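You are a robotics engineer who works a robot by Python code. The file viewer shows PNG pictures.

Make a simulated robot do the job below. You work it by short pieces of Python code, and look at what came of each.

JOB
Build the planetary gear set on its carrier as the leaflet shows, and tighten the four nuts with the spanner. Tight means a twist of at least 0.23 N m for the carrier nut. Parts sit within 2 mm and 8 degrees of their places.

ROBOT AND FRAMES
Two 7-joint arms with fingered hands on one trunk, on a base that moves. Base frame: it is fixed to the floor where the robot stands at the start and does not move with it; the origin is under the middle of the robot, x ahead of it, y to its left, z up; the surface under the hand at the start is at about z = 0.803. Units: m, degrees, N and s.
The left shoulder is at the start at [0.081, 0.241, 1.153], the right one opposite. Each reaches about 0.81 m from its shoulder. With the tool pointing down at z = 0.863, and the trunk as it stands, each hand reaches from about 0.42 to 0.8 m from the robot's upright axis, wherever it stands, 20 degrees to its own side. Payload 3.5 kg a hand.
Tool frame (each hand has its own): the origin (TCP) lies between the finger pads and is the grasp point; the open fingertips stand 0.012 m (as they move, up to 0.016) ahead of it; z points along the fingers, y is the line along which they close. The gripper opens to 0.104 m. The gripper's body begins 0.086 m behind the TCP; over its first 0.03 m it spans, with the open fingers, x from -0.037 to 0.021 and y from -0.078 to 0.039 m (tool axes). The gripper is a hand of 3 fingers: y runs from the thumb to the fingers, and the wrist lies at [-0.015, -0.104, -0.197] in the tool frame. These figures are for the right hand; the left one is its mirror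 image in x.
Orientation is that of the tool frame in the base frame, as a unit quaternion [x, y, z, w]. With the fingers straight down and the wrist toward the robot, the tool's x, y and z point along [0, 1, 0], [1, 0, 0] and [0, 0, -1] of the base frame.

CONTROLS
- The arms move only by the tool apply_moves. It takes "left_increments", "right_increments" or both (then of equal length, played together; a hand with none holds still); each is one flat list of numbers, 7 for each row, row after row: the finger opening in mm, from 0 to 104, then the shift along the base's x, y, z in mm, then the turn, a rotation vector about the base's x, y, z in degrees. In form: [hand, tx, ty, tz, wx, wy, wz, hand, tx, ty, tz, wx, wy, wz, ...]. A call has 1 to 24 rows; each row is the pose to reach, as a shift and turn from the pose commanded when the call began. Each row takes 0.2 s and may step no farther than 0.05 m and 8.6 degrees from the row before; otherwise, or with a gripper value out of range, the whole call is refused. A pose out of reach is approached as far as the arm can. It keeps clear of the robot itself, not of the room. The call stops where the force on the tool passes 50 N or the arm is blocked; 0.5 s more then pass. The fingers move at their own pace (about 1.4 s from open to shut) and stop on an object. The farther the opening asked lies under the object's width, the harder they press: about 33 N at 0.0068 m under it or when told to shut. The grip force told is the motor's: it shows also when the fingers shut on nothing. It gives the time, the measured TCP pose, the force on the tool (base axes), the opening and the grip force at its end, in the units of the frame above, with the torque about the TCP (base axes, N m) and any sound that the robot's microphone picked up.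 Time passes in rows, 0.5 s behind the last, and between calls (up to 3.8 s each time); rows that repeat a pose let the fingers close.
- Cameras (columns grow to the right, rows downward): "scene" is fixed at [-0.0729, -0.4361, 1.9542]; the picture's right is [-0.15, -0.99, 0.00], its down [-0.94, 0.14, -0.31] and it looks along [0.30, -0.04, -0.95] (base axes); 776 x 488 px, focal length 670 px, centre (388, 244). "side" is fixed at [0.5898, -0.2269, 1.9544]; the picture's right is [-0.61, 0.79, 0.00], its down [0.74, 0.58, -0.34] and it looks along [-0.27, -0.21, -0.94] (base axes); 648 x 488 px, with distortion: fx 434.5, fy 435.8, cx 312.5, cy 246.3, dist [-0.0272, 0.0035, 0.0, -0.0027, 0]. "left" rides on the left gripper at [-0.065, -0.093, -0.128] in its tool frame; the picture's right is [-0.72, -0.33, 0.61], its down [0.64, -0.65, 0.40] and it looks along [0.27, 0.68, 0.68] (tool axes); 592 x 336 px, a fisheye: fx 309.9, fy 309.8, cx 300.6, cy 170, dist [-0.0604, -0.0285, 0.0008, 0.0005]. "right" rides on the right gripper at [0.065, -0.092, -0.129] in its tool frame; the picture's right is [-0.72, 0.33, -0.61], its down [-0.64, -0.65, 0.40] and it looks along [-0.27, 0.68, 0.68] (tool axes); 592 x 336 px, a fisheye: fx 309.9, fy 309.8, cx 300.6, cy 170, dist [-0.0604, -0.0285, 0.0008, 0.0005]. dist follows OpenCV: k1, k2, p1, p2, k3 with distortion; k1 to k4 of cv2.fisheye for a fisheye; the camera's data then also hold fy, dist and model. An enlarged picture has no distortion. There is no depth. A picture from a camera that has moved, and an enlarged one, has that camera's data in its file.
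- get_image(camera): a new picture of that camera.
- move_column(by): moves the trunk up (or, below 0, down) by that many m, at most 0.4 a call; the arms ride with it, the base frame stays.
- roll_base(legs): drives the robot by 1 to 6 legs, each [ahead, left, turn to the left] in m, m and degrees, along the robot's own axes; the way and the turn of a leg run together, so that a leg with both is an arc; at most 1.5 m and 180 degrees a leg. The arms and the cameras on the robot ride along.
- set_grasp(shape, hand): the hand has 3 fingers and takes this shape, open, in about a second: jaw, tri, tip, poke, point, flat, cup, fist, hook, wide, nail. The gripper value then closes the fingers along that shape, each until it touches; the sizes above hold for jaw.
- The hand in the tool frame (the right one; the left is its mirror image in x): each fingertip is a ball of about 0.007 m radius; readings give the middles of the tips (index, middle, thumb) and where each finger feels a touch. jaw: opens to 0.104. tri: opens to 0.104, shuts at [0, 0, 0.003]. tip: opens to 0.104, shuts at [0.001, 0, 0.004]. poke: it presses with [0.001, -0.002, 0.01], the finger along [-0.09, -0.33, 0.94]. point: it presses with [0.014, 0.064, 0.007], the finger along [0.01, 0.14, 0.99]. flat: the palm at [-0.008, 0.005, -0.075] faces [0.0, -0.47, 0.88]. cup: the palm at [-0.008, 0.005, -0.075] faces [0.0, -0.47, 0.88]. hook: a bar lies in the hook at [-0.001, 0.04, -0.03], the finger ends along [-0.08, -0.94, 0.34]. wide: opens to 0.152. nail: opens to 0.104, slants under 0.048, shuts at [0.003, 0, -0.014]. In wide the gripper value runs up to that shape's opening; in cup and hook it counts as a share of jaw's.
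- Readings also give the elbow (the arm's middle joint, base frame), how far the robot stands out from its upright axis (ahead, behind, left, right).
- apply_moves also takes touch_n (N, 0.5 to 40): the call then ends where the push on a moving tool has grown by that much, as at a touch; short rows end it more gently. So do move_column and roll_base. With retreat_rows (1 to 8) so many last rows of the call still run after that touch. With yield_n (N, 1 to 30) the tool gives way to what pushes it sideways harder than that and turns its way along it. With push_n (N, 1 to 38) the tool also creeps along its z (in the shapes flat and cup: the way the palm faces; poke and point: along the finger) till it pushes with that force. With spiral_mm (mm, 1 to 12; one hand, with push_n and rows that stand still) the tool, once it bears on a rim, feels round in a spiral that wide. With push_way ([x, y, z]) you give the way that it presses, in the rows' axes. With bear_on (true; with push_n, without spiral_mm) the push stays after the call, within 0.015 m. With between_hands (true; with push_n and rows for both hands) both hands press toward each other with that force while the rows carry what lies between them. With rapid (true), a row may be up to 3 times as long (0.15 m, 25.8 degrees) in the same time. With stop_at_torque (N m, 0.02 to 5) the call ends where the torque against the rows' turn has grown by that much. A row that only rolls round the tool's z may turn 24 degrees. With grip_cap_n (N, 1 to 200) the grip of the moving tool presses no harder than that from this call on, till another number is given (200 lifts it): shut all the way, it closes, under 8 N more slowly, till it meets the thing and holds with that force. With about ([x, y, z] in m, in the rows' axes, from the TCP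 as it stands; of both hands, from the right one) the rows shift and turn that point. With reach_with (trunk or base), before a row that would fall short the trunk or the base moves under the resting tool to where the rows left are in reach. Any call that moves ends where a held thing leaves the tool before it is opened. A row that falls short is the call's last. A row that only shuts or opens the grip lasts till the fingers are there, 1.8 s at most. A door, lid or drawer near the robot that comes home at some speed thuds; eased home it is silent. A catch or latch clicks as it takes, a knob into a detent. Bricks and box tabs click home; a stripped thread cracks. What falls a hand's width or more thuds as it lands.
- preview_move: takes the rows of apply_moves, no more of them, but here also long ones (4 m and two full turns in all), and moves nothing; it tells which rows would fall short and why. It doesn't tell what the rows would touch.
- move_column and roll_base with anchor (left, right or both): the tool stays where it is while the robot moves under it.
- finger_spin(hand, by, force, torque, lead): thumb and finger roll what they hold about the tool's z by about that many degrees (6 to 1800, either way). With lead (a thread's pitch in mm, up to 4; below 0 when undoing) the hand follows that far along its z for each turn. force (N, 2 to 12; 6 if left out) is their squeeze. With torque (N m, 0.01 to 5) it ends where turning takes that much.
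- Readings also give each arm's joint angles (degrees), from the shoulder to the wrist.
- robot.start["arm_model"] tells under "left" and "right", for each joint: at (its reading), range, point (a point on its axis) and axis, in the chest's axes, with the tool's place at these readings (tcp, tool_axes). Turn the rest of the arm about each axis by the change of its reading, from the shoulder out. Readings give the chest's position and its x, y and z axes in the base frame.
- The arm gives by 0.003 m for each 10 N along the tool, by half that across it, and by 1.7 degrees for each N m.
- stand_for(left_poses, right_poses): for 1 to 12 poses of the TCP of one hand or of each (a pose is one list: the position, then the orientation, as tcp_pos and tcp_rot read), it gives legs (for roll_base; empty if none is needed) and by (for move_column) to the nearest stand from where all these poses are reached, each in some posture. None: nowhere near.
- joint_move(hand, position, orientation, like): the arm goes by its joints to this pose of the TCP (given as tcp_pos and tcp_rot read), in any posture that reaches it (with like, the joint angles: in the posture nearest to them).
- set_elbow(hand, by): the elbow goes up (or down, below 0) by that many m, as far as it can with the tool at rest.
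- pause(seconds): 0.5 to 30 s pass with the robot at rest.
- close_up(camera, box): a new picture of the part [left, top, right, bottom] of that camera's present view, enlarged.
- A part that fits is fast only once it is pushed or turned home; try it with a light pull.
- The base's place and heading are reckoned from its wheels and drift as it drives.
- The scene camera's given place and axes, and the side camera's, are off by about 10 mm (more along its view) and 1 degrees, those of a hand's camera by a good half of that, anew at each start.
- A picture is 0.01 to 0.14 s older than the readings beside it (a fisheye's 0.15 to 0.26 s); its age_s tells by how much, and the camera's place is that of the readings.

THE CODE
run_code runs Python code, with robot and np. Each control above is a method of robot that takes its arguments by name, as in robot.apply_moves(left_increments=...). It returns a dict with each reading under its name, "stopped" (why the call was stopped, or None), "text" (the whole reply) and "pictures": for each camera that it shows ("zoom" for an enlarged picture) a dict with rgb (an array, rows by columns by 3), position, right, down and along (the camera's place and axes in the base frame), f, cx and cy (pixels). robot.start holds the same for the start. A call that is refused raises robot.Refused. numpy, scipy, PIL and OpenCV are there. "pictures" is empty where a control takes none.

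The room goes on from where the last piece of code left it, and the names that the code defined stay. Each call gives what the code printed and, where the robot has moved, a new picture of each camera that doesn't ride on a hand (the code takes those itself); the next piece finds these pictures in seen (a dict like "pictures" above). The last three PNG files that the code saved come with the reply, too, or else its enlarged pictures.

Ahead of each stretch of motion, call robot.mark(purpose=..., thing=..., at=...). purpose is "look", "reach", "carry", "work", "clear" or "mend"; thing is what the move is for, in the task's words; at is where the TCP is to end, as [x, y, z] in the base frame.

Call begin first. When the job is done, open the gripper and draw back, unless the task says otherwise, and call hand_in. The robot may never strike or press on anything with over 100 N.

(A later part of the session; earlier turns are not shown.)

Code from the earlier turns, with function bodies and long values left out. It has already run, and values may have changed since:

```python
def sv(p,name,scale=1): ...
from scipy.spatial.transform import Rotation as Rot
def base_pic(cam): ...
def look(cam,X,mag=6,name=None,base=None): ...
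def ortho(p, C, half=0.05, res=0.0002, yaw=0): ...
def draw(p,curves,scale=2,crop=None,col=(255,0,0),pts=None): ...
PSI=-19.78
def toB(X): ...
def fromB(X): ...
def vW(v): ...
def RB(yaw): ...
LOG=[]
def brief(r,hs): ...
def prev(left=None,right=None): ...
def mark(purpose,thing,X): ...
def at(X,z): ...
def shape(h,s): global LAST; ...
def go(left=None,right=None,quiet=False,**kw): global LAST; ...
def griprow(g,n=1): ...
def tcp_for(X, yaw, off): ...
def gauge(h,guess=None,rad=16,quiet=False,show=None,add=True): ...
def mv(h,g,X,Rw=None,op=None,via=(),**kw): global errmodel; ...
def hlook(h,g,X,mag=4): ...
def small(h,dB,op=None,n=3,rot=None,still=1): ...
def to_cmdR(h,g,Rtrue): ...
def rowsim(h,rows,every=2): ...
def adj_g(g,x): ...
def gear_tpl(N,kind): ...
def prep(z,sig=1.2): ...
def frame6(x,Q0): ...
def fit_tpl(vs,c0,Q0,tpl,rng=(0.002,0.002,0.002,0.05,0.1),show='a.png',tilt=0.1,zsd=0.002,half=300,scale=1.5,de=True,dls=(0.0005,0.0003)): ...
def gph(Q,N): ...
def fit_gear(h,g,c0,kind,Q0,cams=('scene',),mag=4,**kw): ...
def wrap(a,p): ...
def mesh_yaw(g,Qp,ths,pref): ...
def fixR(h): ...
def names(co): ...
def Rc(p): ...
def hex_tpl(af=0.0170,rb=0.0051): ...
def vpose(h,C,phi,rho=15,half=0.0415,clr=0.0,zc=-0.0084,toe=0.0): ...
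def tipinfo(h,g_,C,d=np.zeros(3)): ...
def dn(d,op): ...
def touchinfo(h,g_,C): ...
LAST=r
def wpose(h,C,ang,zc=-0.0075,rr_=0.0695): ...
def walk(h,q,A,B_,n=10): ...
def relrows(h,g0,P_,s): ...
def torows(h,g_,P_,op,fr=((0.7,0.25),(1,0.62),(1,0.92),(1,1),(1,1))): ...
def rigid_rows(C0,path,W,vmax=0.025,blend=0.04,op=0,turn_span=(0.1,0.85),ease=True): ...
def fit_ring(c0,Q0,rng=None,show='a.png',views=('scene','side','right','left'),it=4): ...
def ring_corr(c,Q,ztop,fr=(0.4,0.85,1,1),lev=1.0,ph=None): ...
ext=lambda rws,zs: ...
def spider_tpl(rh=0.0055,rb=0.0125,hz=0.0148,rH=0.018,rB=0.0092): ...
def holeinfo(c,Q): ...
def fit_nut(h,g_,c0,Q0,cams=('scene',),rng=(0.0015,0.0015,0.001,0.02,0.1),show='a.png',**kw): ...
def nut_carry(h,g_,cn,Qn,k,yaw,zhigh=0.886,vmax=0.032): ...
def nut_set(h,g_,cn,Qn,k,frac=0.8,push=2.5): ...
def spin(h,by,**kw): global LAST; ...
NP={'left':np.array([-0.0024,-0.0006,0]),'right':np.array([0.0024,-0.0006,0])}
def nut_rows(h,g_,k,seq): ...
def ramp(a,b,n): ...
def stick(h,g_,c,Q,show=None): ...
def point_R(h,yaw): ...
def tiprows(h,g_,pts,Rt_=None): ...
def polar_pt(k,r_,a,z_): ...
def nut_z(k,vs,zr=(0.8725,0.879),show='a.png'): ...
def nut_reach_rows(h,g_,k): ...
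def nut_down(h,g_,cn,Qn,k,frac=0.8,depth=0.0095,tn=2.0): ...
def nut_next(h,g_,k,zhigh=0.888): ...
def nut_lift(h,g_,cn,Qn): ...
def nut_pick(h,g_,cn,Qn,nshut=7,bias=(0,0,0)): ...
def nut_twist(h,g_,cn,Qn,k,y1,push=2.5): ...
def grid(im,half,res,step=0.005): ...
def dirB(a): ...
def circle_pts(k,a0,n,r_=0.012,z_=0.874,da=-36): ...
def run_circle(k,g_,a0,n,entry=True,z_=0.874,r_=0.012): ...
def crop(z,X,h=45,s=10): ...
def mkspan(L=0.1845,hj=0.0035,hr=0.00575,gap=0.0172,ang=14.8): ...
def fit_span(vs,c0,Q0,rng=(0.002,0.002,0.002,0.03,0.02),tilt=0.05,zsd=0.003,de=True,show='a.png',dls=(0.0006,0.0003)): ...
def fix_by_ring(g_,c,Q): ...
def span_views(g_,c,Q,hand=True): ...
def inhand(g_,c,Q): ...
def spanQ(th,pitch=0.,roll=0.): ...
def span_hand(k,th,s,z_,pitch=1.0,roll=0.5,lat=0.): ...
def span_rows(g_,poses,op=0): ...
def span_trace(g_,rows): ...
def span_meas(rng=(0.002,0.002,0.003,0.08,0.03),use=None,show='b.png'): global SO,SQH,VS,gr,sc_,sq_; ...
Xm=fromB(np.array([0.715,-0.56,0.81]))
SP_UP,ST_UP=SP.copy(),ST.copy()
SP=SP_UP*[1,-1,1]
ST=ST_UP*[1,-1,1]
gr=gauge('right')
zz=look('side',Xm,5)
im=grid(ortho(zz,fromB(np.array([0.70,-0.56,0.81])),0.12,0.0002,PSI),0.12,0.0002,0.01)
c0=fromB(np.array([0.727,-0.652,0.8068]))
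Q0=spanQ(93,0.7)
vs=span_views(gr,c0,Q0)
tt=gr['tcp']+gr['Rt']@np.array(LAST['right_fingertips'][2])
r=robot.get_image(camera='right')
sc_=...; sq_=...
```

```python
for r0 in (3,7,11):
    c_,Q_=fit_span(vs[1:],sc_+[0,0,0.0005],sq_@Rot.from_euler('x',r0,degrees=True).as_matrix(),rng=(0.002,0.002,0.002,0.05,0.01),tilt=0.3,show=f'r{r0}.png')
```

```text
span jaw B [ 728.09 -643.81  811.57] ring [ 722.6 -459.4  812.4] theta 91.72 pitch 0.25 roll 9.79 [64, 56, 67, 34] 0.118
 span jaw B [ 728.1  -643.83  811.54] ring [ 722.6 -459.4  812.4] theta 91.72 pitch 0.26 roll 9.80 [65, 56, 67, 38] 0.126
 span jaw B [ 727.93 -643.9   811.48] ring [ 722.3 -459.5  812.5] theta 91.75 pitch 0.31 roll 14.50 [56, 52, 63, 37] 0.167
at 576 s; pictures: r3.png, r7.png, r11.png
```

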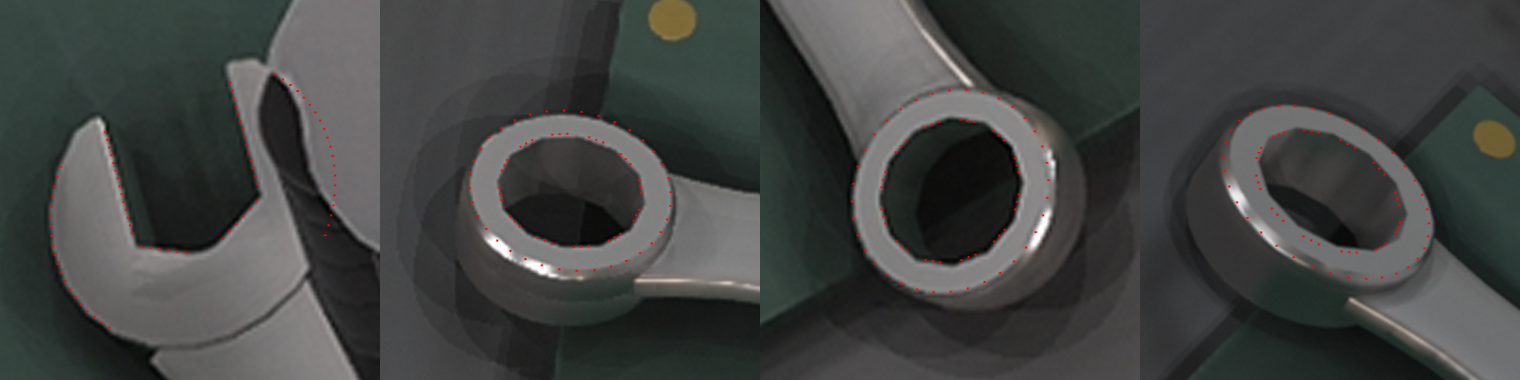

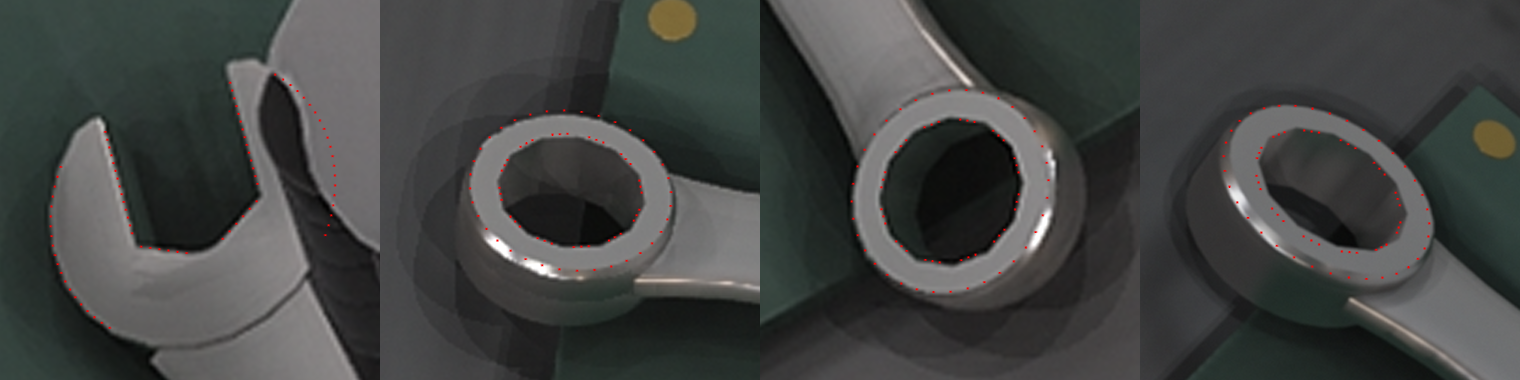

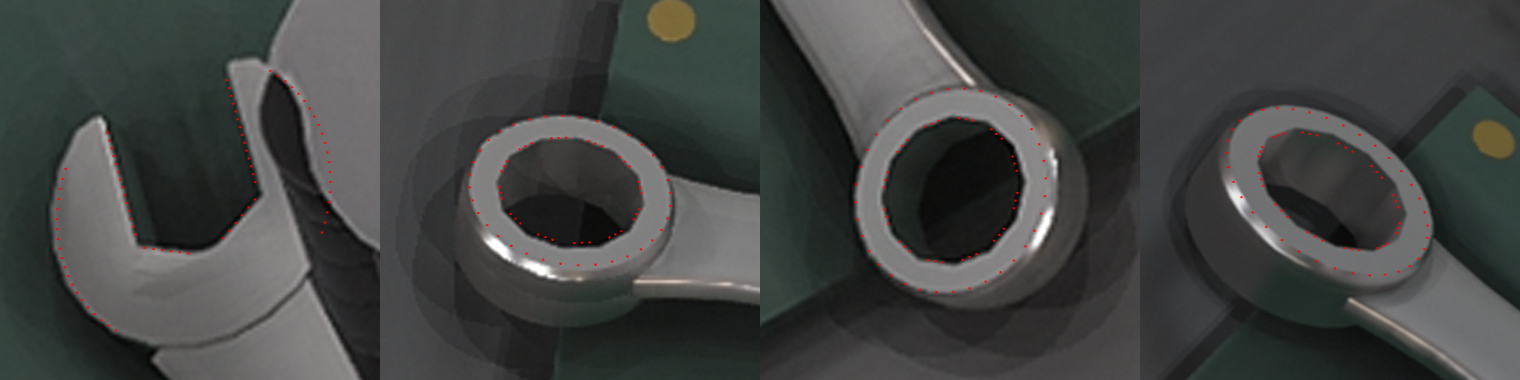

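```python
sc_=sc_-[0,0,0.0006]; sq_=spanQ(91.73,0.28,12.5)
P1=sc_+sq_@np.array([0.065,0,0]); print(np.round(toB(P1)*1e3,1))
Rt_=Rot.from_rotvec(np.radians(fromB(np.array([0,3.0,0])))).as_matrix()@RB(1.7)
X1=at(tcp_for(P1,Rt_,NP['right']),0.8015); mark('mend','spanner',X1)
shape('right','nail'); fixR('right')
Rcm=to_cmdR('right',gr,Rt_)
rows=mv('right',gr,X1,Rcm,29,via=[(at(X1,0.845),Rcm,29,0.03)],vmax=0.022); rows[:,0]=np.maximum(29,104-26*(1+np.arange(len(rows)))); rows=np.vstack([rows,rows[-1:]])
print(np.round(np.c_[rows[:,0],[toB(gr['tcp']*1e3+r_[1:4]) for r_ in rows]],1)); rowsim('right',rows,3); prev(right=rows)
```

```text
[ 726.1 -578.8  811.3]
right t=577.0 B=[ 669.7 -547.8  888.3] yaw=0.1 tilt=[ 0.1 -2.5] F=[-0.1 -0.   0.4] T=[-0.04 -0.01 -0.04] open=96.5 gf=0.2 q=[64.8, 25.2, -45.6, 81.9, 29.1, -77.3, 37.3]
[[0.0, 0.0568, 0.0033], [-0.0091, -0.0058, -0.0442], [0.0002, -0.0568, 0.0023]]
[[  78.   675.4 -551.9  883. ]
 [  52.   687.7 -558.9  874. ]
 [  29.   701.2 -566.6  864. ]
 [  29.   714.3 -574.   853.1]
 [  29.   724.  -579.6  838.4]
 [  29.   727.  -581.3  820.4]
 [  29.   727.1 -581.3  808.3]
 [  29.   727.1 -581.3  802.7]
 [  29.   727.1 -581.3  801.4]
 [  29.   727.1 -581.3  801.4]]
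   [ 66  25 -46  79  30 -76  36] [ 0.34 -0.71  1.01] 0.0
   [ 71  19 -46  57  35 -67  24] [ 0.35 -0.68  1.03] 0.0
   [ 72  14 -46  41  36 -58  18] [ 0.36 -0.65  1.03] 0.0
   [ 72  14 -46  40  36 -57  17] [ 0.36 -0.65  1.03] 0.0
10 rows: every row is in reach
right fingertips at the last pose, as now bent (base frame): [[0.545, -0.805, 0.799], [0.485, -0.795, 0.85], [0.434, -0.769, 0.807]]
at 577 s; pictures: scene, side
```

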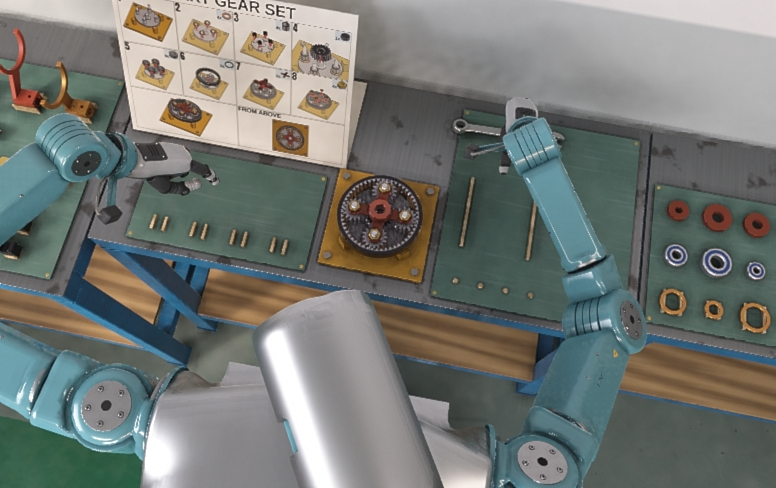

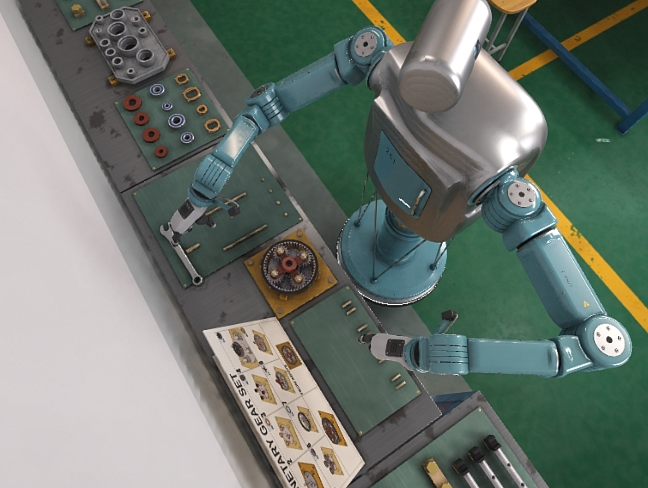

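```python
go(right=rows,touch_n=None) if False else go(right=rows)
gr=gauge('right'); gr2=fix_by_ring(gr,sc_,sq_)
t=gr2['tcp']+np.array(LAST['right_fingertips'])@gr2['Rt'].T; print(np.round([toB(a_)*1e3 for a_ in t],1))
zh=hlook('right',gr2,P1,4); sv(draw(zh,[t],1.6),'a.png')
```

```text
read-cmd [ 0.   0.6 -1.1]
right t=579.3 B=[ 727.2 -580.   801. ] yaw=1.7 tilt=[-0.2  3. ] F=[-0.3 -0.5  0.1] T=[0.   0.02 0.03] open=29.7 gf=0.0 q=[71.7, 13.3, -45.1, 38.6, 35.2, -56.3, 16.6]
  > right joints allow a turn about the tool's z of: [40.0, -20.0]
 gauge {'scene': 0, 'side': 4} rms px 0.12 TRUE [ 728.08 -580.28  801.94] yaw 1.71 | -read [ 0.5 -6.  -2.7] -fk [-0.5 -4.9 -2.6] -cmd [ 0.6 -5.4 -3.7]
 span jaw B [ 727.44 -643.53  811.79] ring [ 722.7 -459.1  812.5] theta 91.47 pitch 0.21 roll 12.46 [72] 0.064
shift [ 0.   -0.32 -0.66] res [ 0.08 -0.09  0.05]
[ 728.08 -580.6   801.28]
[[ 750.7 -577.8  814.1]
 [ 727.1 -590.2  848.8]
 [ 706.1 -579.1  817.8]]
at 579 s; pictures: scene, side, b.png, a.png
```

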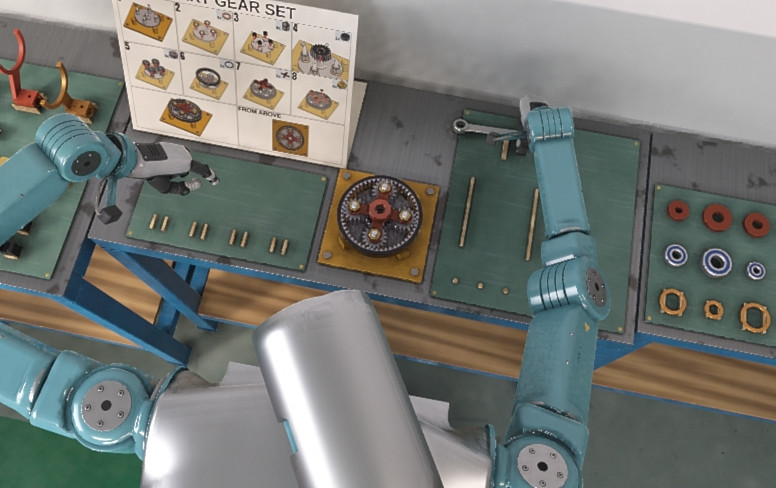

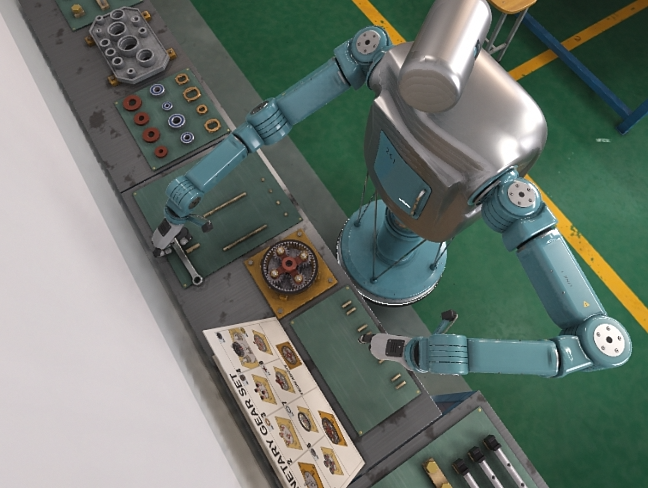

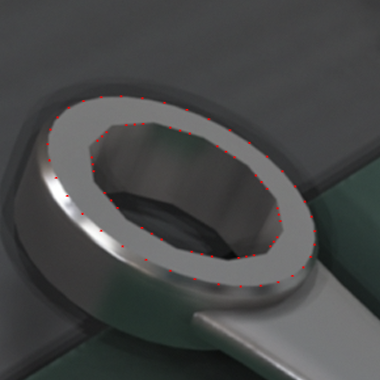

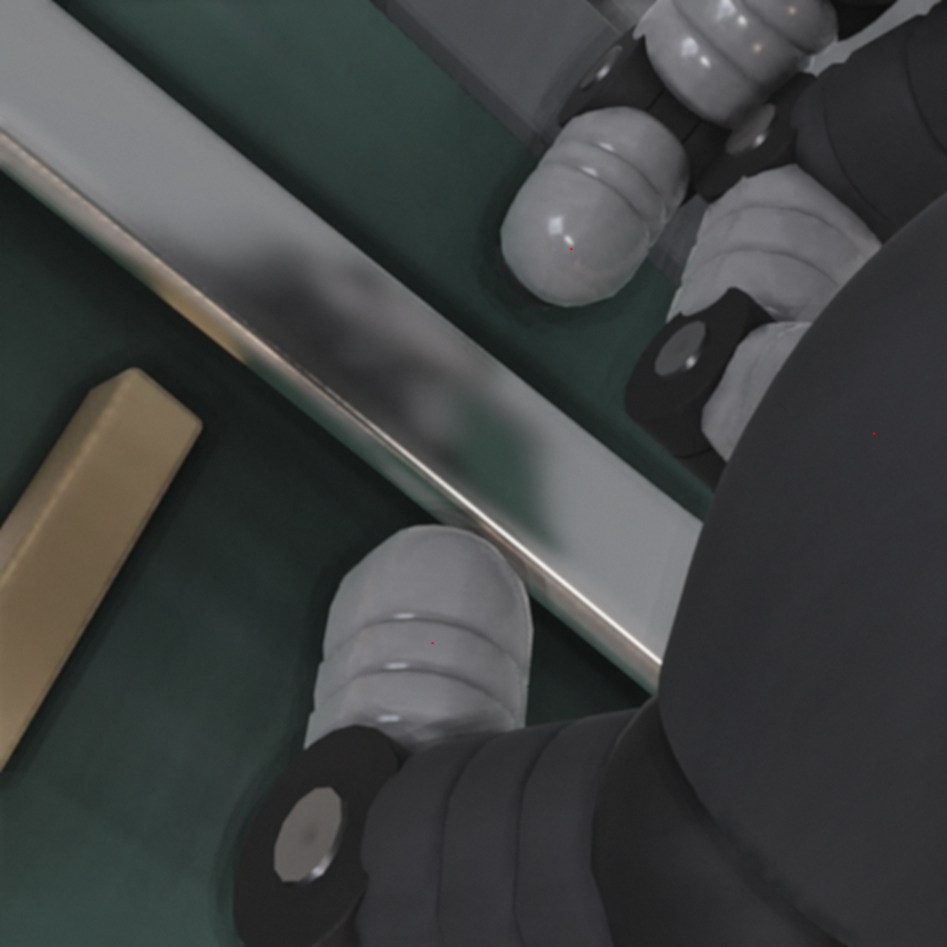

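```python
d=fromB(np.array([-1.6,0,-2.8]))
mark('mend','spanner',gr2['tcp']+fromB([-0.0006,-0.032,-0.003]))
go(right=[[29,*(d*0.8),0,0,0],[0,*d,0,0,0],[0,*d,0,0,0],[0,*d,0,0,0],[0,*d,0,0,0]],grip_cap_n=5)
print(LAST['right_fingertips'])
if LAST['right_finger_force']>3:
    go(right=small('right',[1.0,-32,0],op=0,n=5,still=0))
    print(LAST['right_fingertips'])
gr=gauge('right'); c0=sc_+fromB([0.001,-0.032,-0.003]); Q0=spanQ(91.7,0.6,3)
vs=span_views(gr,c0,Q0)
sc_,sq_=fit_span(vs[1:],c0,Q0,rng=(0.004,0.006,0.003,0.15,0.05),tilt=0.3,show='b.png')
sv(look('side',c0+Q0@[0.09,0,0],5),'a.png',2)
```

```text
read-cmd [ 0.5 -0.3  0. ]
right t=581.4 B=[ 726.1 -581.   799.3] yaw=1.7 tilt=[-0.3  3.1] F=[ 0.9 -0.7  0.2] T=[ 0.02  0.02 -0.02] open=13.5 gf=4.6 q=[70.9, 13.8, -45.1, 40.1, 35.0, -56.5, 17.2]
  > right_touch: [[-0.0002, 0.0078, -0.009], -, [0.0017, -0.0103, -0.0143]]
  > right joints allow a turn about the tool's z of: [40.0, -20.0]
[[0.003, 0.0145, -0.0136], [-0.009, -0.0042, -0.0552], [0.0015, -0.0147, -0.0147]]
  read-cmd [-1.2 -0.9  0.2]
right t=582.7 B=[ 725.3 -613.4  799.5] yaw=1.7 tilt=[-0.2  3. ] F=[-0.2 -0.2 -0.2] T=[ 0.02 -0.02  0.  ] open=13.5 gf=5.0 q=[70.5, 16.8, -43.5, 39.8, 37.3, -55.8, 13.0]
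  > right_touch: [[0.0002, 0.0079, -0.0081], -, [0.001, -0.0099, -0.0089]]
  > right joints allow a turn about the tool's z of: [40.0, -20.0]
[[0.0027, 0.0128, -0.014], [-0.0089, -0.0023, -0.0578], [0.003, -0.0149, -0.015]]
 gauge {'scene': 0, 'side': 4} rms px 0.1 TRUE [ 725.   -613.05  798.8 ] yaw 1.73 | -read [-0.7 -5.3 -4.3] -fk [-1.  -4.8 -2.6] -cmd [-1.9 -6.2 -4.1]
 span jaw B [ 727.29 -675.58  807.38] ring [ 723.1 -491.1  810.2] theta 91.29 pitch 0.87 roll 4.18 [26, 68, 66, 68] 0.14
at 583 s; pictures: scene, side, b.png, a.png
```

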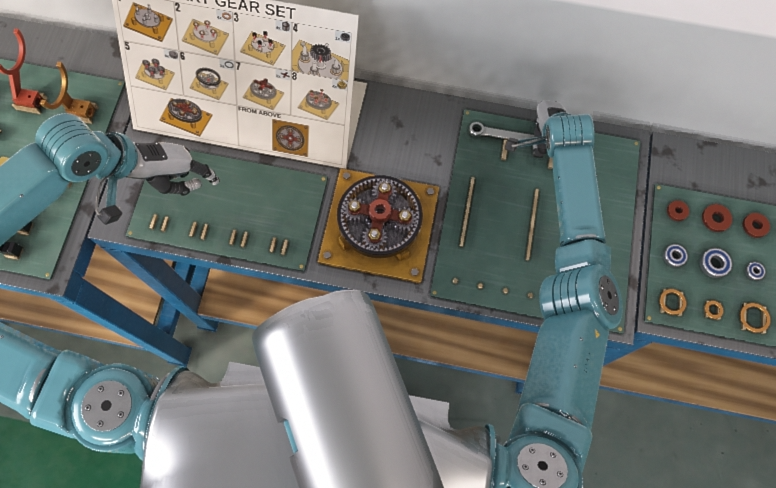

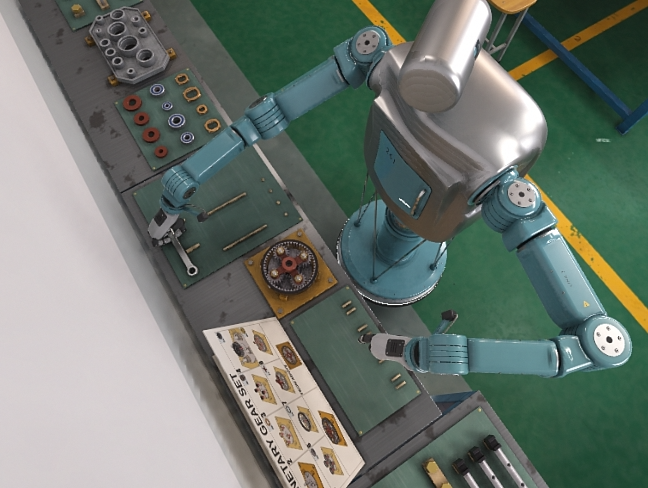

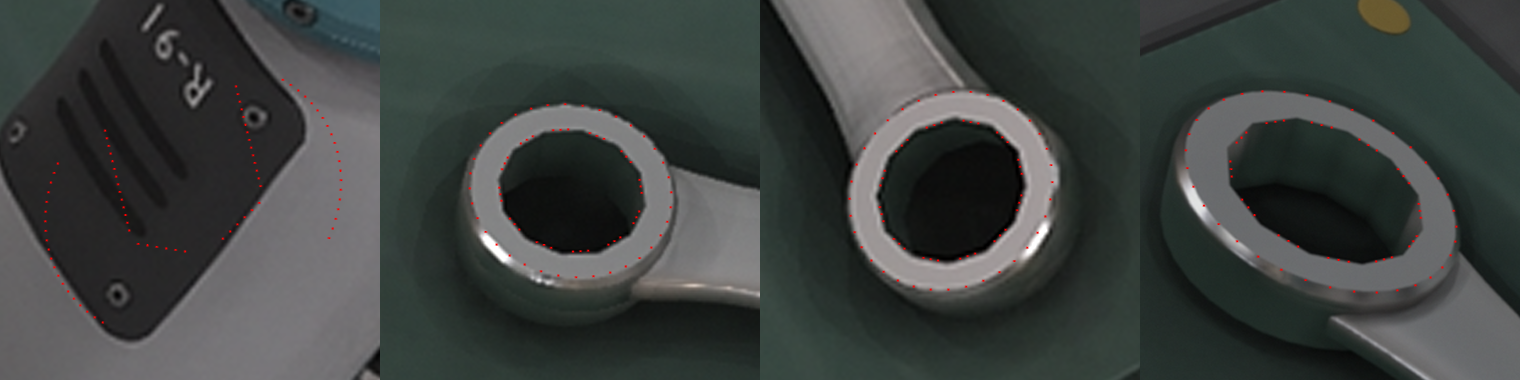

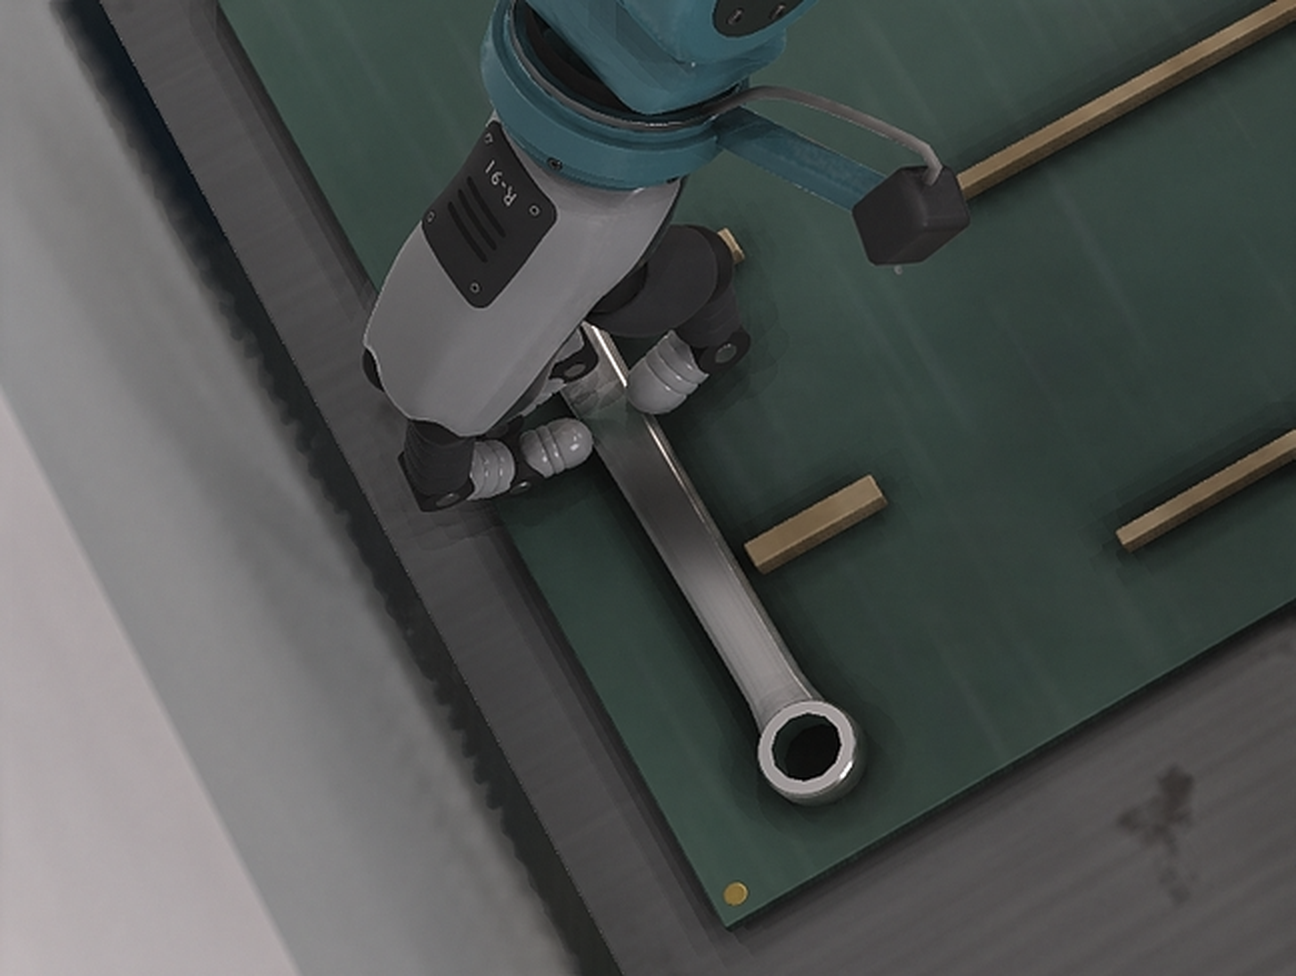

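```python
PC=sc_+sq_@np.array([0.0885,0,0]); print(np.round(toB(PC)*1e3,1))
Rt_=Rot.from_rotvec(np.radians(fromB(np.array([0,-0.5,0])))).as_matrix()@RB(1.3)
X1=at(tcp_for(PC,Rt_,np.array([0.0012,-0.001,-0.010])),0.7995); mark('mend','spanner',X1)
d=(X1-gr['tcp'])*1e3; w=np.degrees(Rot.from_matrix(Rt_@gr['Rt'].T).as_rotvec()); print(np.round(toB(d),1),np.round(toB(w),1))
go(right=[[27,0,0,0,0,0,0],[27,*(d*0.1),0,0,0],[27,*(d*0.5),*(w*0.5)],[27,*(d*0.9),*w],[27,*d,*w],[27,*d,*w]])
gr=gauge('right'); vs=span_views(gr,sc_,sq_)
sc_,sq_=fit_span(vs[2:4],sc_,spanQ(91.3,0.75,0),rng=(0.002,0.002,0.002,0.003,0.01),tilt=0.003,show='c.png')
gr2=fix_by_ring(gr,sc_,sq_)
t=gr2['tcp']+np.array(LAST['right_fingertips'])@gr2['Rt'].T; print(np.round([toB(a_)*1e3 for a_ in t],1))
sv(look('side',sc_+sq_@[0.07,0,0],5),'a.png',2)
```

```text
[ 725.3 -587.1  808.7]
[ 1.4 24.8  0.7] [ 0.1 -3.5 -0.4]
  read-cmd [ 0.4  0.1 -1.6]
right t=584.9 B=[ 728.4 -587.8  798.4] yaw=1.2 tilt=[ 0.1 -0.3] F=[-0.2 -0.2  0.1] T=[-0.02 -0.02 -0.02] open=26.8 gf=0.1 q=[68.0, 16.4, -44.3, 45.6, 32.6, -54.8, 19.8]
  > right joints allow a turn about the tool's z of: [40.0, -20.0]
 gauge {'scene': 0, 'side': 3} rms px 0.08 TRUE [ 727.76 -587.62  799.76] yaw 1.25 | -read [-1.  -5.6 -2.2] -fk [-0.8 -4.7 -2. ] -cmd [-0.6 -5.5 -3.8]
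 span jaw B [ 724.36 -676.35  807.2 ] ring [ 723.  -491.9  809.3] theta 90.42 pitch 0.65 roll -0.20 [71, 69] 0.081
 span jaw B [ 724.36 -675.4   808.54] ring [ 722.4 -490.9  810.7] theta 90.59 pitch 0.66 roll -0.23 [72] 0.079
shift [ 0.17 -0.79 -1.21] res [-0.12  0.27 -0.11]
[ 727.93 -588.41  798.54]
[[ 749.  -585.7  812.3]
 [ 723.2 -597.5  845.7]
 [ 707.  -587.9  813.2]]
at 585 s; pictures: scene, side, c.png, b.png, a.png
```

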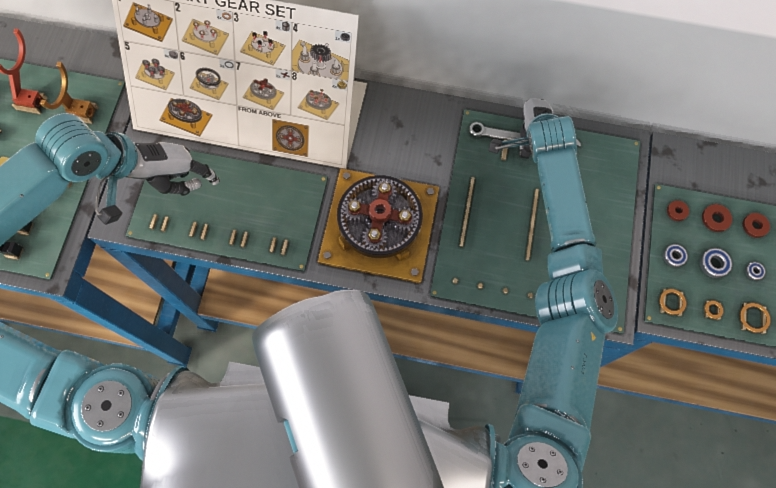

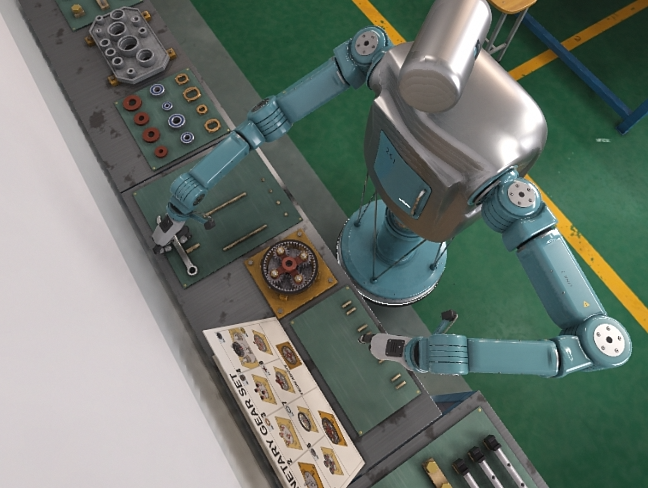

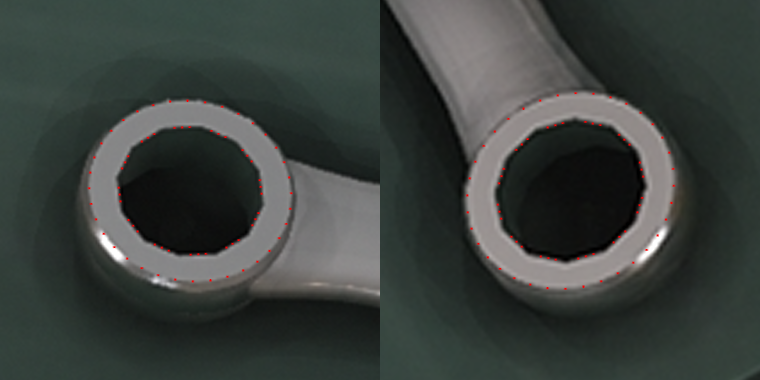

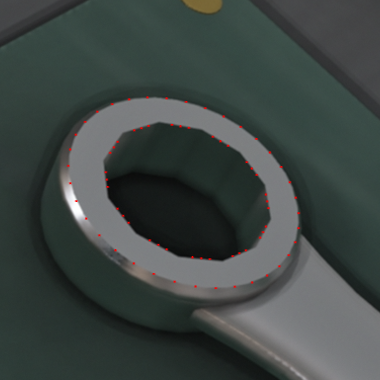

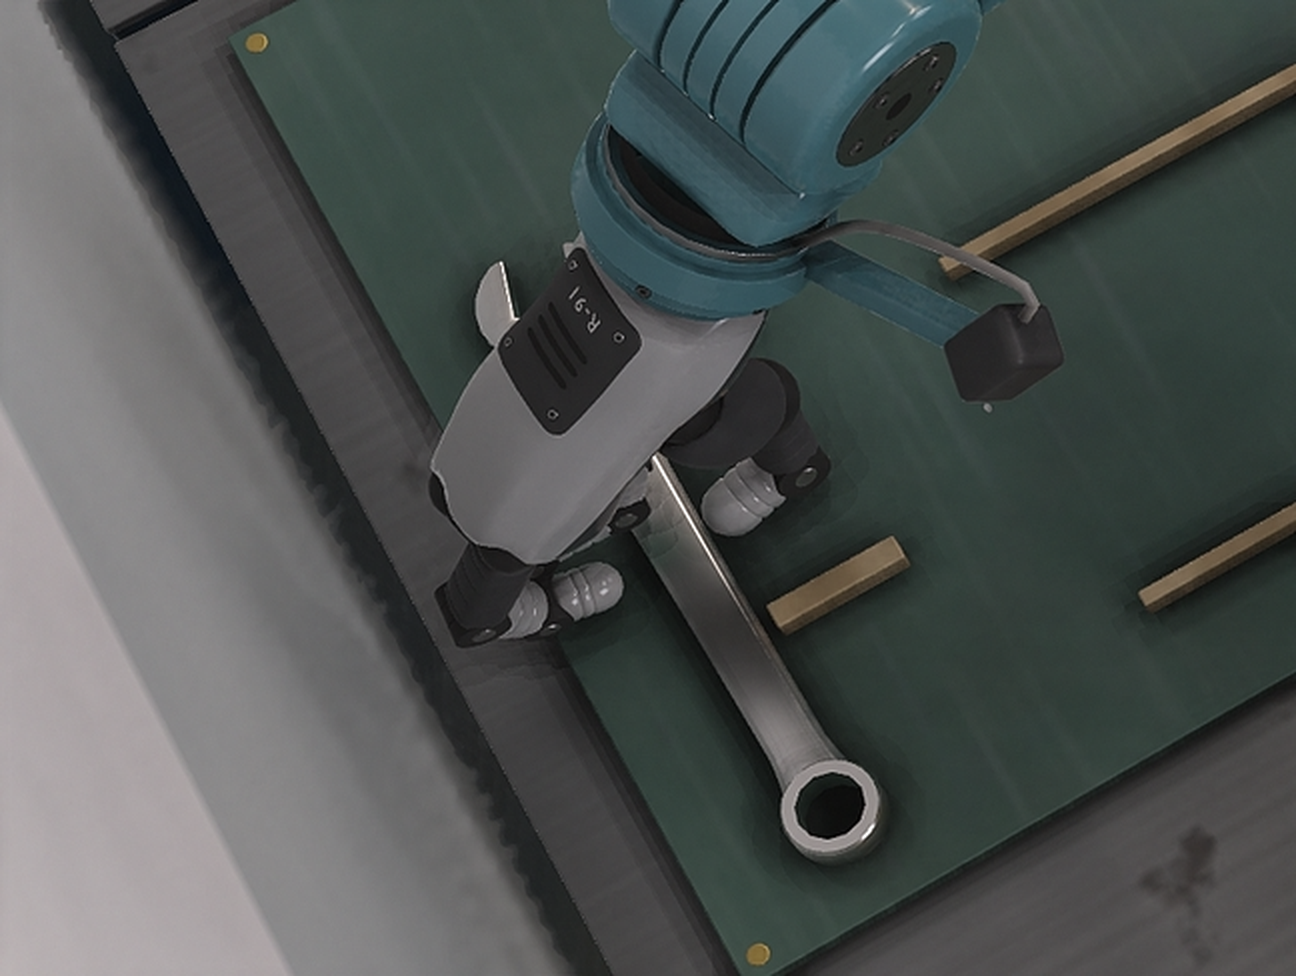

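```python
d=fromB(np.array([-1.9,0,-1.0]))
go(right=[[27,*(d*0.8),0,0,0],[27,*d,0,0,0]],push_n=3)
r=go(right=griprow(0,7),push_n=3,grip_cap_n=10); fixR('right')
def contacts():
    t=LAST['right_touch']; f_=np.array(LAST['right_fingertips'])
    print('  tips',np.round(f_[[0,2]]*1e3,1).tolist(),'touch',[None if t[i] is None else np.round(np.array(t[i])*1e3,1).tolist() for i in(0,1,2)])
contacts()
gr=gauge('right'); vs=span_views(gr,sc_,sq_)
sc_,sq_=fit_span(vs[1:],sc_,spanQ(91.3,0.75,0),rng=(0.002,0.002,0.002,0.05,0.03),tilt=0.1,show='c.png'); SO,SQH=inhand(gr,sc_,sq_)
go(right=[[0,0,0,z_,0,0,0] for z_ in (3,7,9,9)]); contacts()
span_meas(use=[1,2,3,4])
zh=hlook('right',gr,gr['tcp']+[0,0,0.01],4); sv(zh,'a.png',1.6)
```

```text
(resync)
  read-cmd [-0.2  0.4 -3.4]
right t=585.6 B=[ 725.8 -587.5  795.6] yaw=1.2 tilt=[ 0.2 -0.4] F=[-0.3 -0.3  1.3] T=[-0.01  0.01 -0.02] open=26.9 gf=0.1 q=[67.5, 16.5, -44.3, 45.9, 32.5, -54.6, 20.0]
  > right_touch: [[0.0065, 0.0169, -0.006], -, -]
  > right joints allow a turn about the tool's z of: [40.0, -30.0]
  (resync)
  read-cmd [-1.1 -0.3  1.4]
right t=587.7 B=[ 724.9 -588.2  796.5] yaw=1.2 tilt=[ 0.2 -0.4] F=[-0.4 -0.5  2.5] T=[ 0.03 -0.03 -0.02] open=11.7 gf=9.7 q=[67.3, 16.7, -44.2, 46.4, 32.5, -54.8, 20.1]
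  > right_touch: [[0.0029, 0.0083, -0.0113], -, [0.0032, -0.0107, -0.0126]]
  > right joints allow a turn about the tool's z of: [40.0, -30.0]
  tips [[3.5, 12.3, -13.8], [3.1, -15.5, -14.9]] touch [[2.9, 8.3, -11.3], None, [3.2, -10.7, -12.6]]
 gauge {'scene': 0, 'side': 3} rms px 0.12 TRUE [ 725.16 -588.62  795.22] yaw 1.24 | -read [-0.2 -6.1 -4.9] -fk [-0.5 -6.  -3.2] -cmd [-0.3 -6.  -4. ]
 span jaw B [ 724.02 -676.46  806.33] ring [ 723.2 -492.   808.4] theta 90.27 pitch 0.64 roll -1.22 [50, 62, 69, 71] 0.165
 in hand: jaw [-87.77  -2.99 -11.38] x [ 0.9998  0.0171 -0.0083] y [ 0.0172 -0.9997  0.0155]
  read-cmd [ 1.3 -0.5 -0.8]
right t=588.7 B=[ 726.4 -588.8  803.9] yaw=1.2 tilt=[ 0.2 -0.4] F=[-0.1 -0.3 -1.3] T=[-0.02 -0.01  0.01] open=10.8 gf=5.3 q=[67.7, 17.1, -44.0, 47.7, 32.5, -56.2, 20.4]
  > right_touch: [[0.0019, 0.0073, -0.0111], -, [0.0021, -0.0098, -0.0092]]
  > right joints allow a turn about the tool's z of: [50.0, -30.0]
  tips [[3.5, 12.3, -13.8], [3.1, -15.5, -14.9]] touch [[1.9, 7.3, -11.1], None, [2.1, -9.8, -9.2]]
 gauge {'scene': 0, 'side': 4} rms px 0.13 TRUE [ 725.83 -587.84  803.96] yaw 1.22 | -read [-1.  -4.8 -3.5] -fk [-0.7 -5.2 -3. ] -cmd [ 0.3 -5.3 -4.3]
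 span jaw B [ 724.99 -675.77  810.63] ring [ 722.6 -491.5  818.6] theta 90.73 pitch 2.49 roll -5.14 [41, 65, 62, 64] 0.122
 in hand: jaw [-87.87  -2.68  -6.93] x [ 0.9991  0.0088 -0.0406] y [ 0.0122 -0.9964  0.084 ]
at 589 s; pictures: scene, side, c.png, b.png, a.png
```

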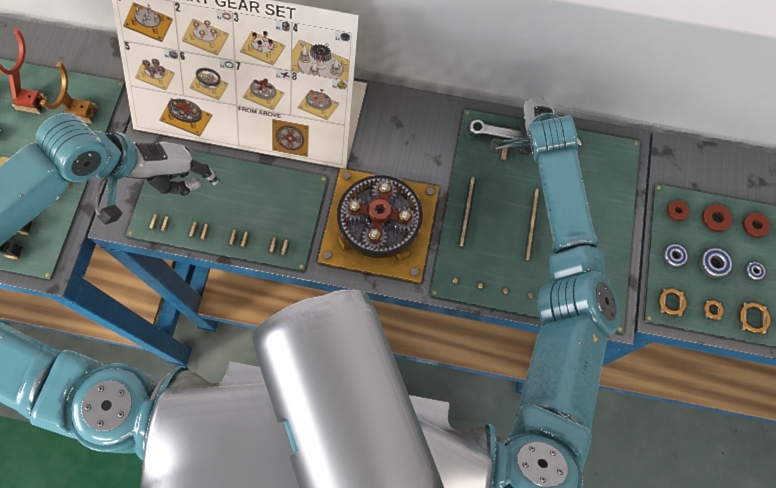

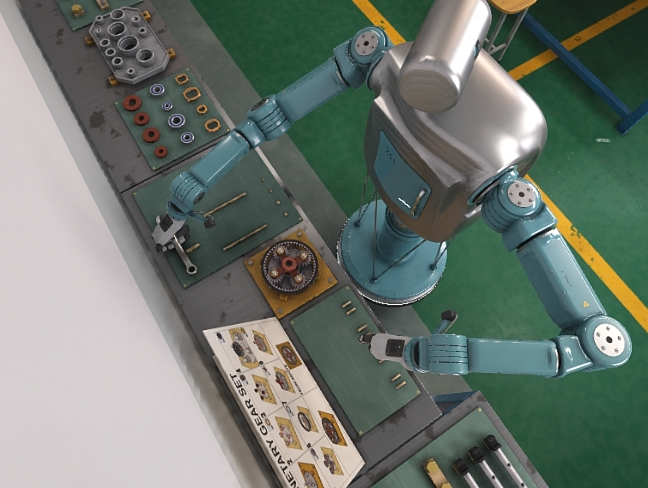

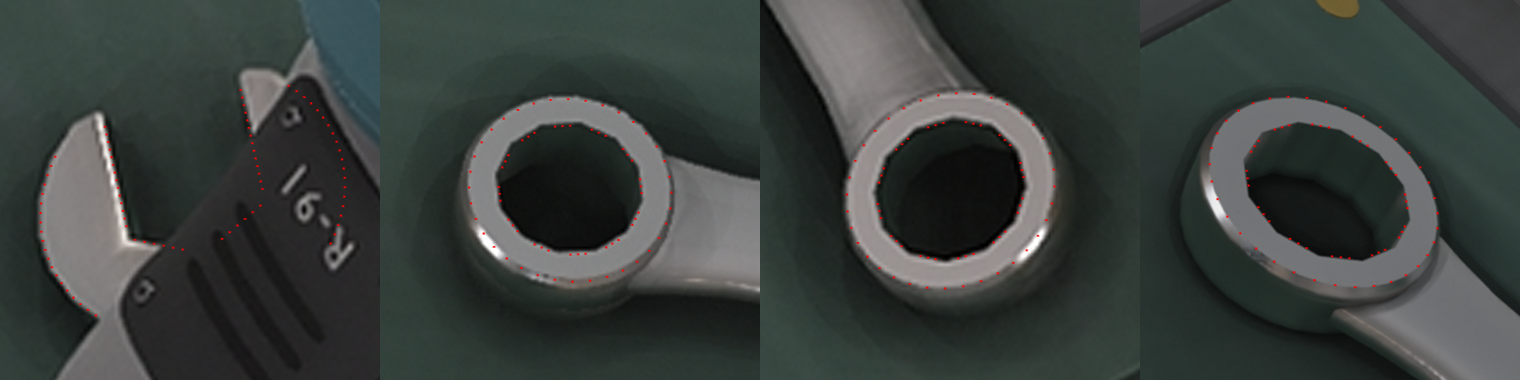

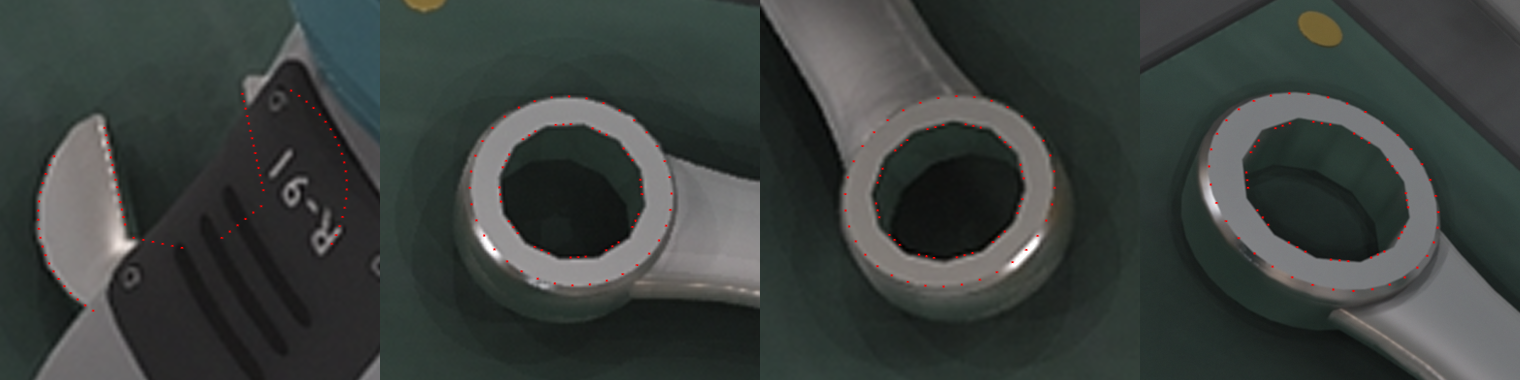

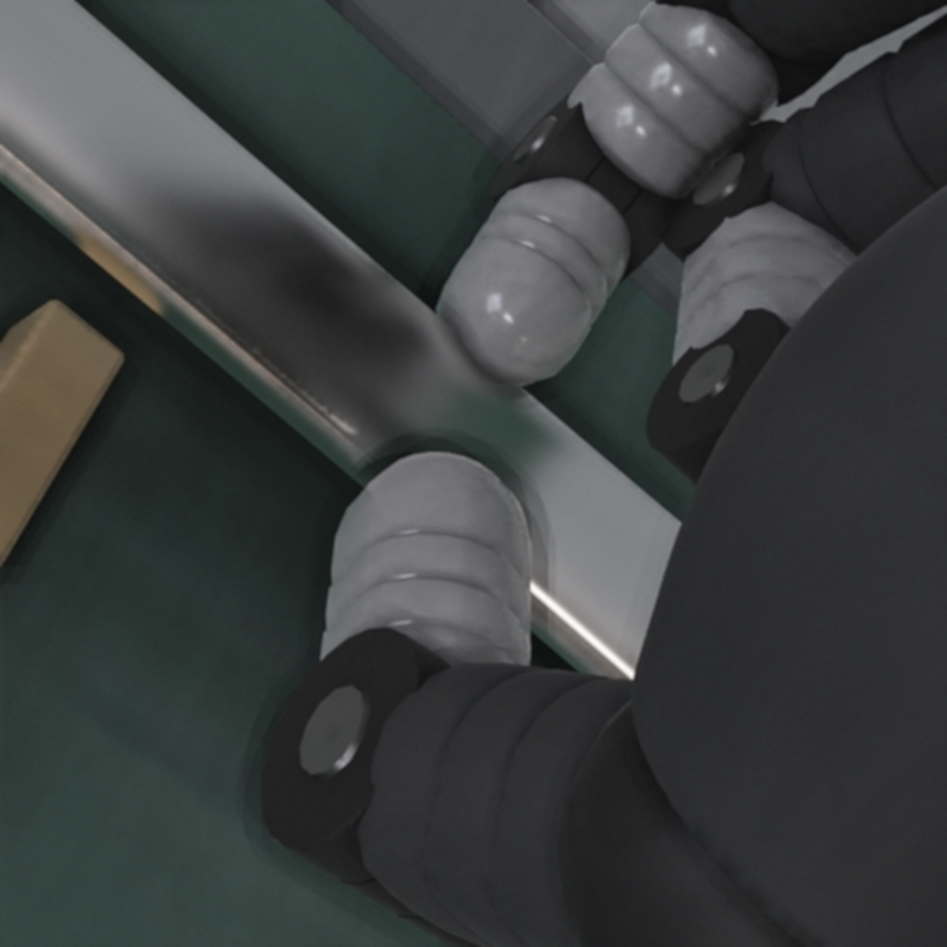

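```python
def wait(s):
    global LAST
    LAST=robot.pause(seconds=s); LOG.append({k_:v_ for k_,v_ in LAST.items() if k_!='pictures'}); brief(LAST,['right'])
wait(2.0); contacts()
span_meas(use=[1,2,3,4],rng=(0.002,0.002,0.003,0.12,0.03))
zh=hlook('right',gr,gr['tcp']+[0,0,0.01],4); sv(zh,'a.png',1.6)
```

```text
right t=590.7 B=[ 726.4 -588.9  803.6] yaw=1.2 tilt=[ 0.2 -0.4] F=[-0.7 -0.2 -1.4] T=[0.01 0.   0.  ] open=10.7 gf=5.5 q=[67.6, 17.1, -44.1, 47.7, 32.5, -56.1, 20.3]
  > right_touch: [[0.0027, 0.0071, -0.0128], -, [0.0025, -0.0098, -0.0078]]
  tips [[3.4, 11.2, -14.1], [1.8, -15.6, -14.8]] touch [[2.7, 7.1, -12.8], None, [2.5, -9.8, -7.8]]
 gauge {'scene': 0, 'side': 4} rms px 0.15 TRUE [ 725.66 -588.16  803.4 ] yaw 1.28 | -read [-1.1 -5.  -3.8] -fk [-0.4 -5.6 -2.3] -cmd [ 0.1 -5.6 -4.9]
 span jaw B [ 727.31 -676.44  810.73] ring [ 719.2 -492.2  817.7] theta 92.51 pitch 2.17 roll -11.34 [48, 68, 68, 65] 0.101
 in hand: jaw [-88.28  -0.27  -7.52] x [ 0.9991 -0.0212 -0.0358] y [-0.014  -0.9812  0.1925]
at 591 s; pictures: scene, side, b.png, a.png
```

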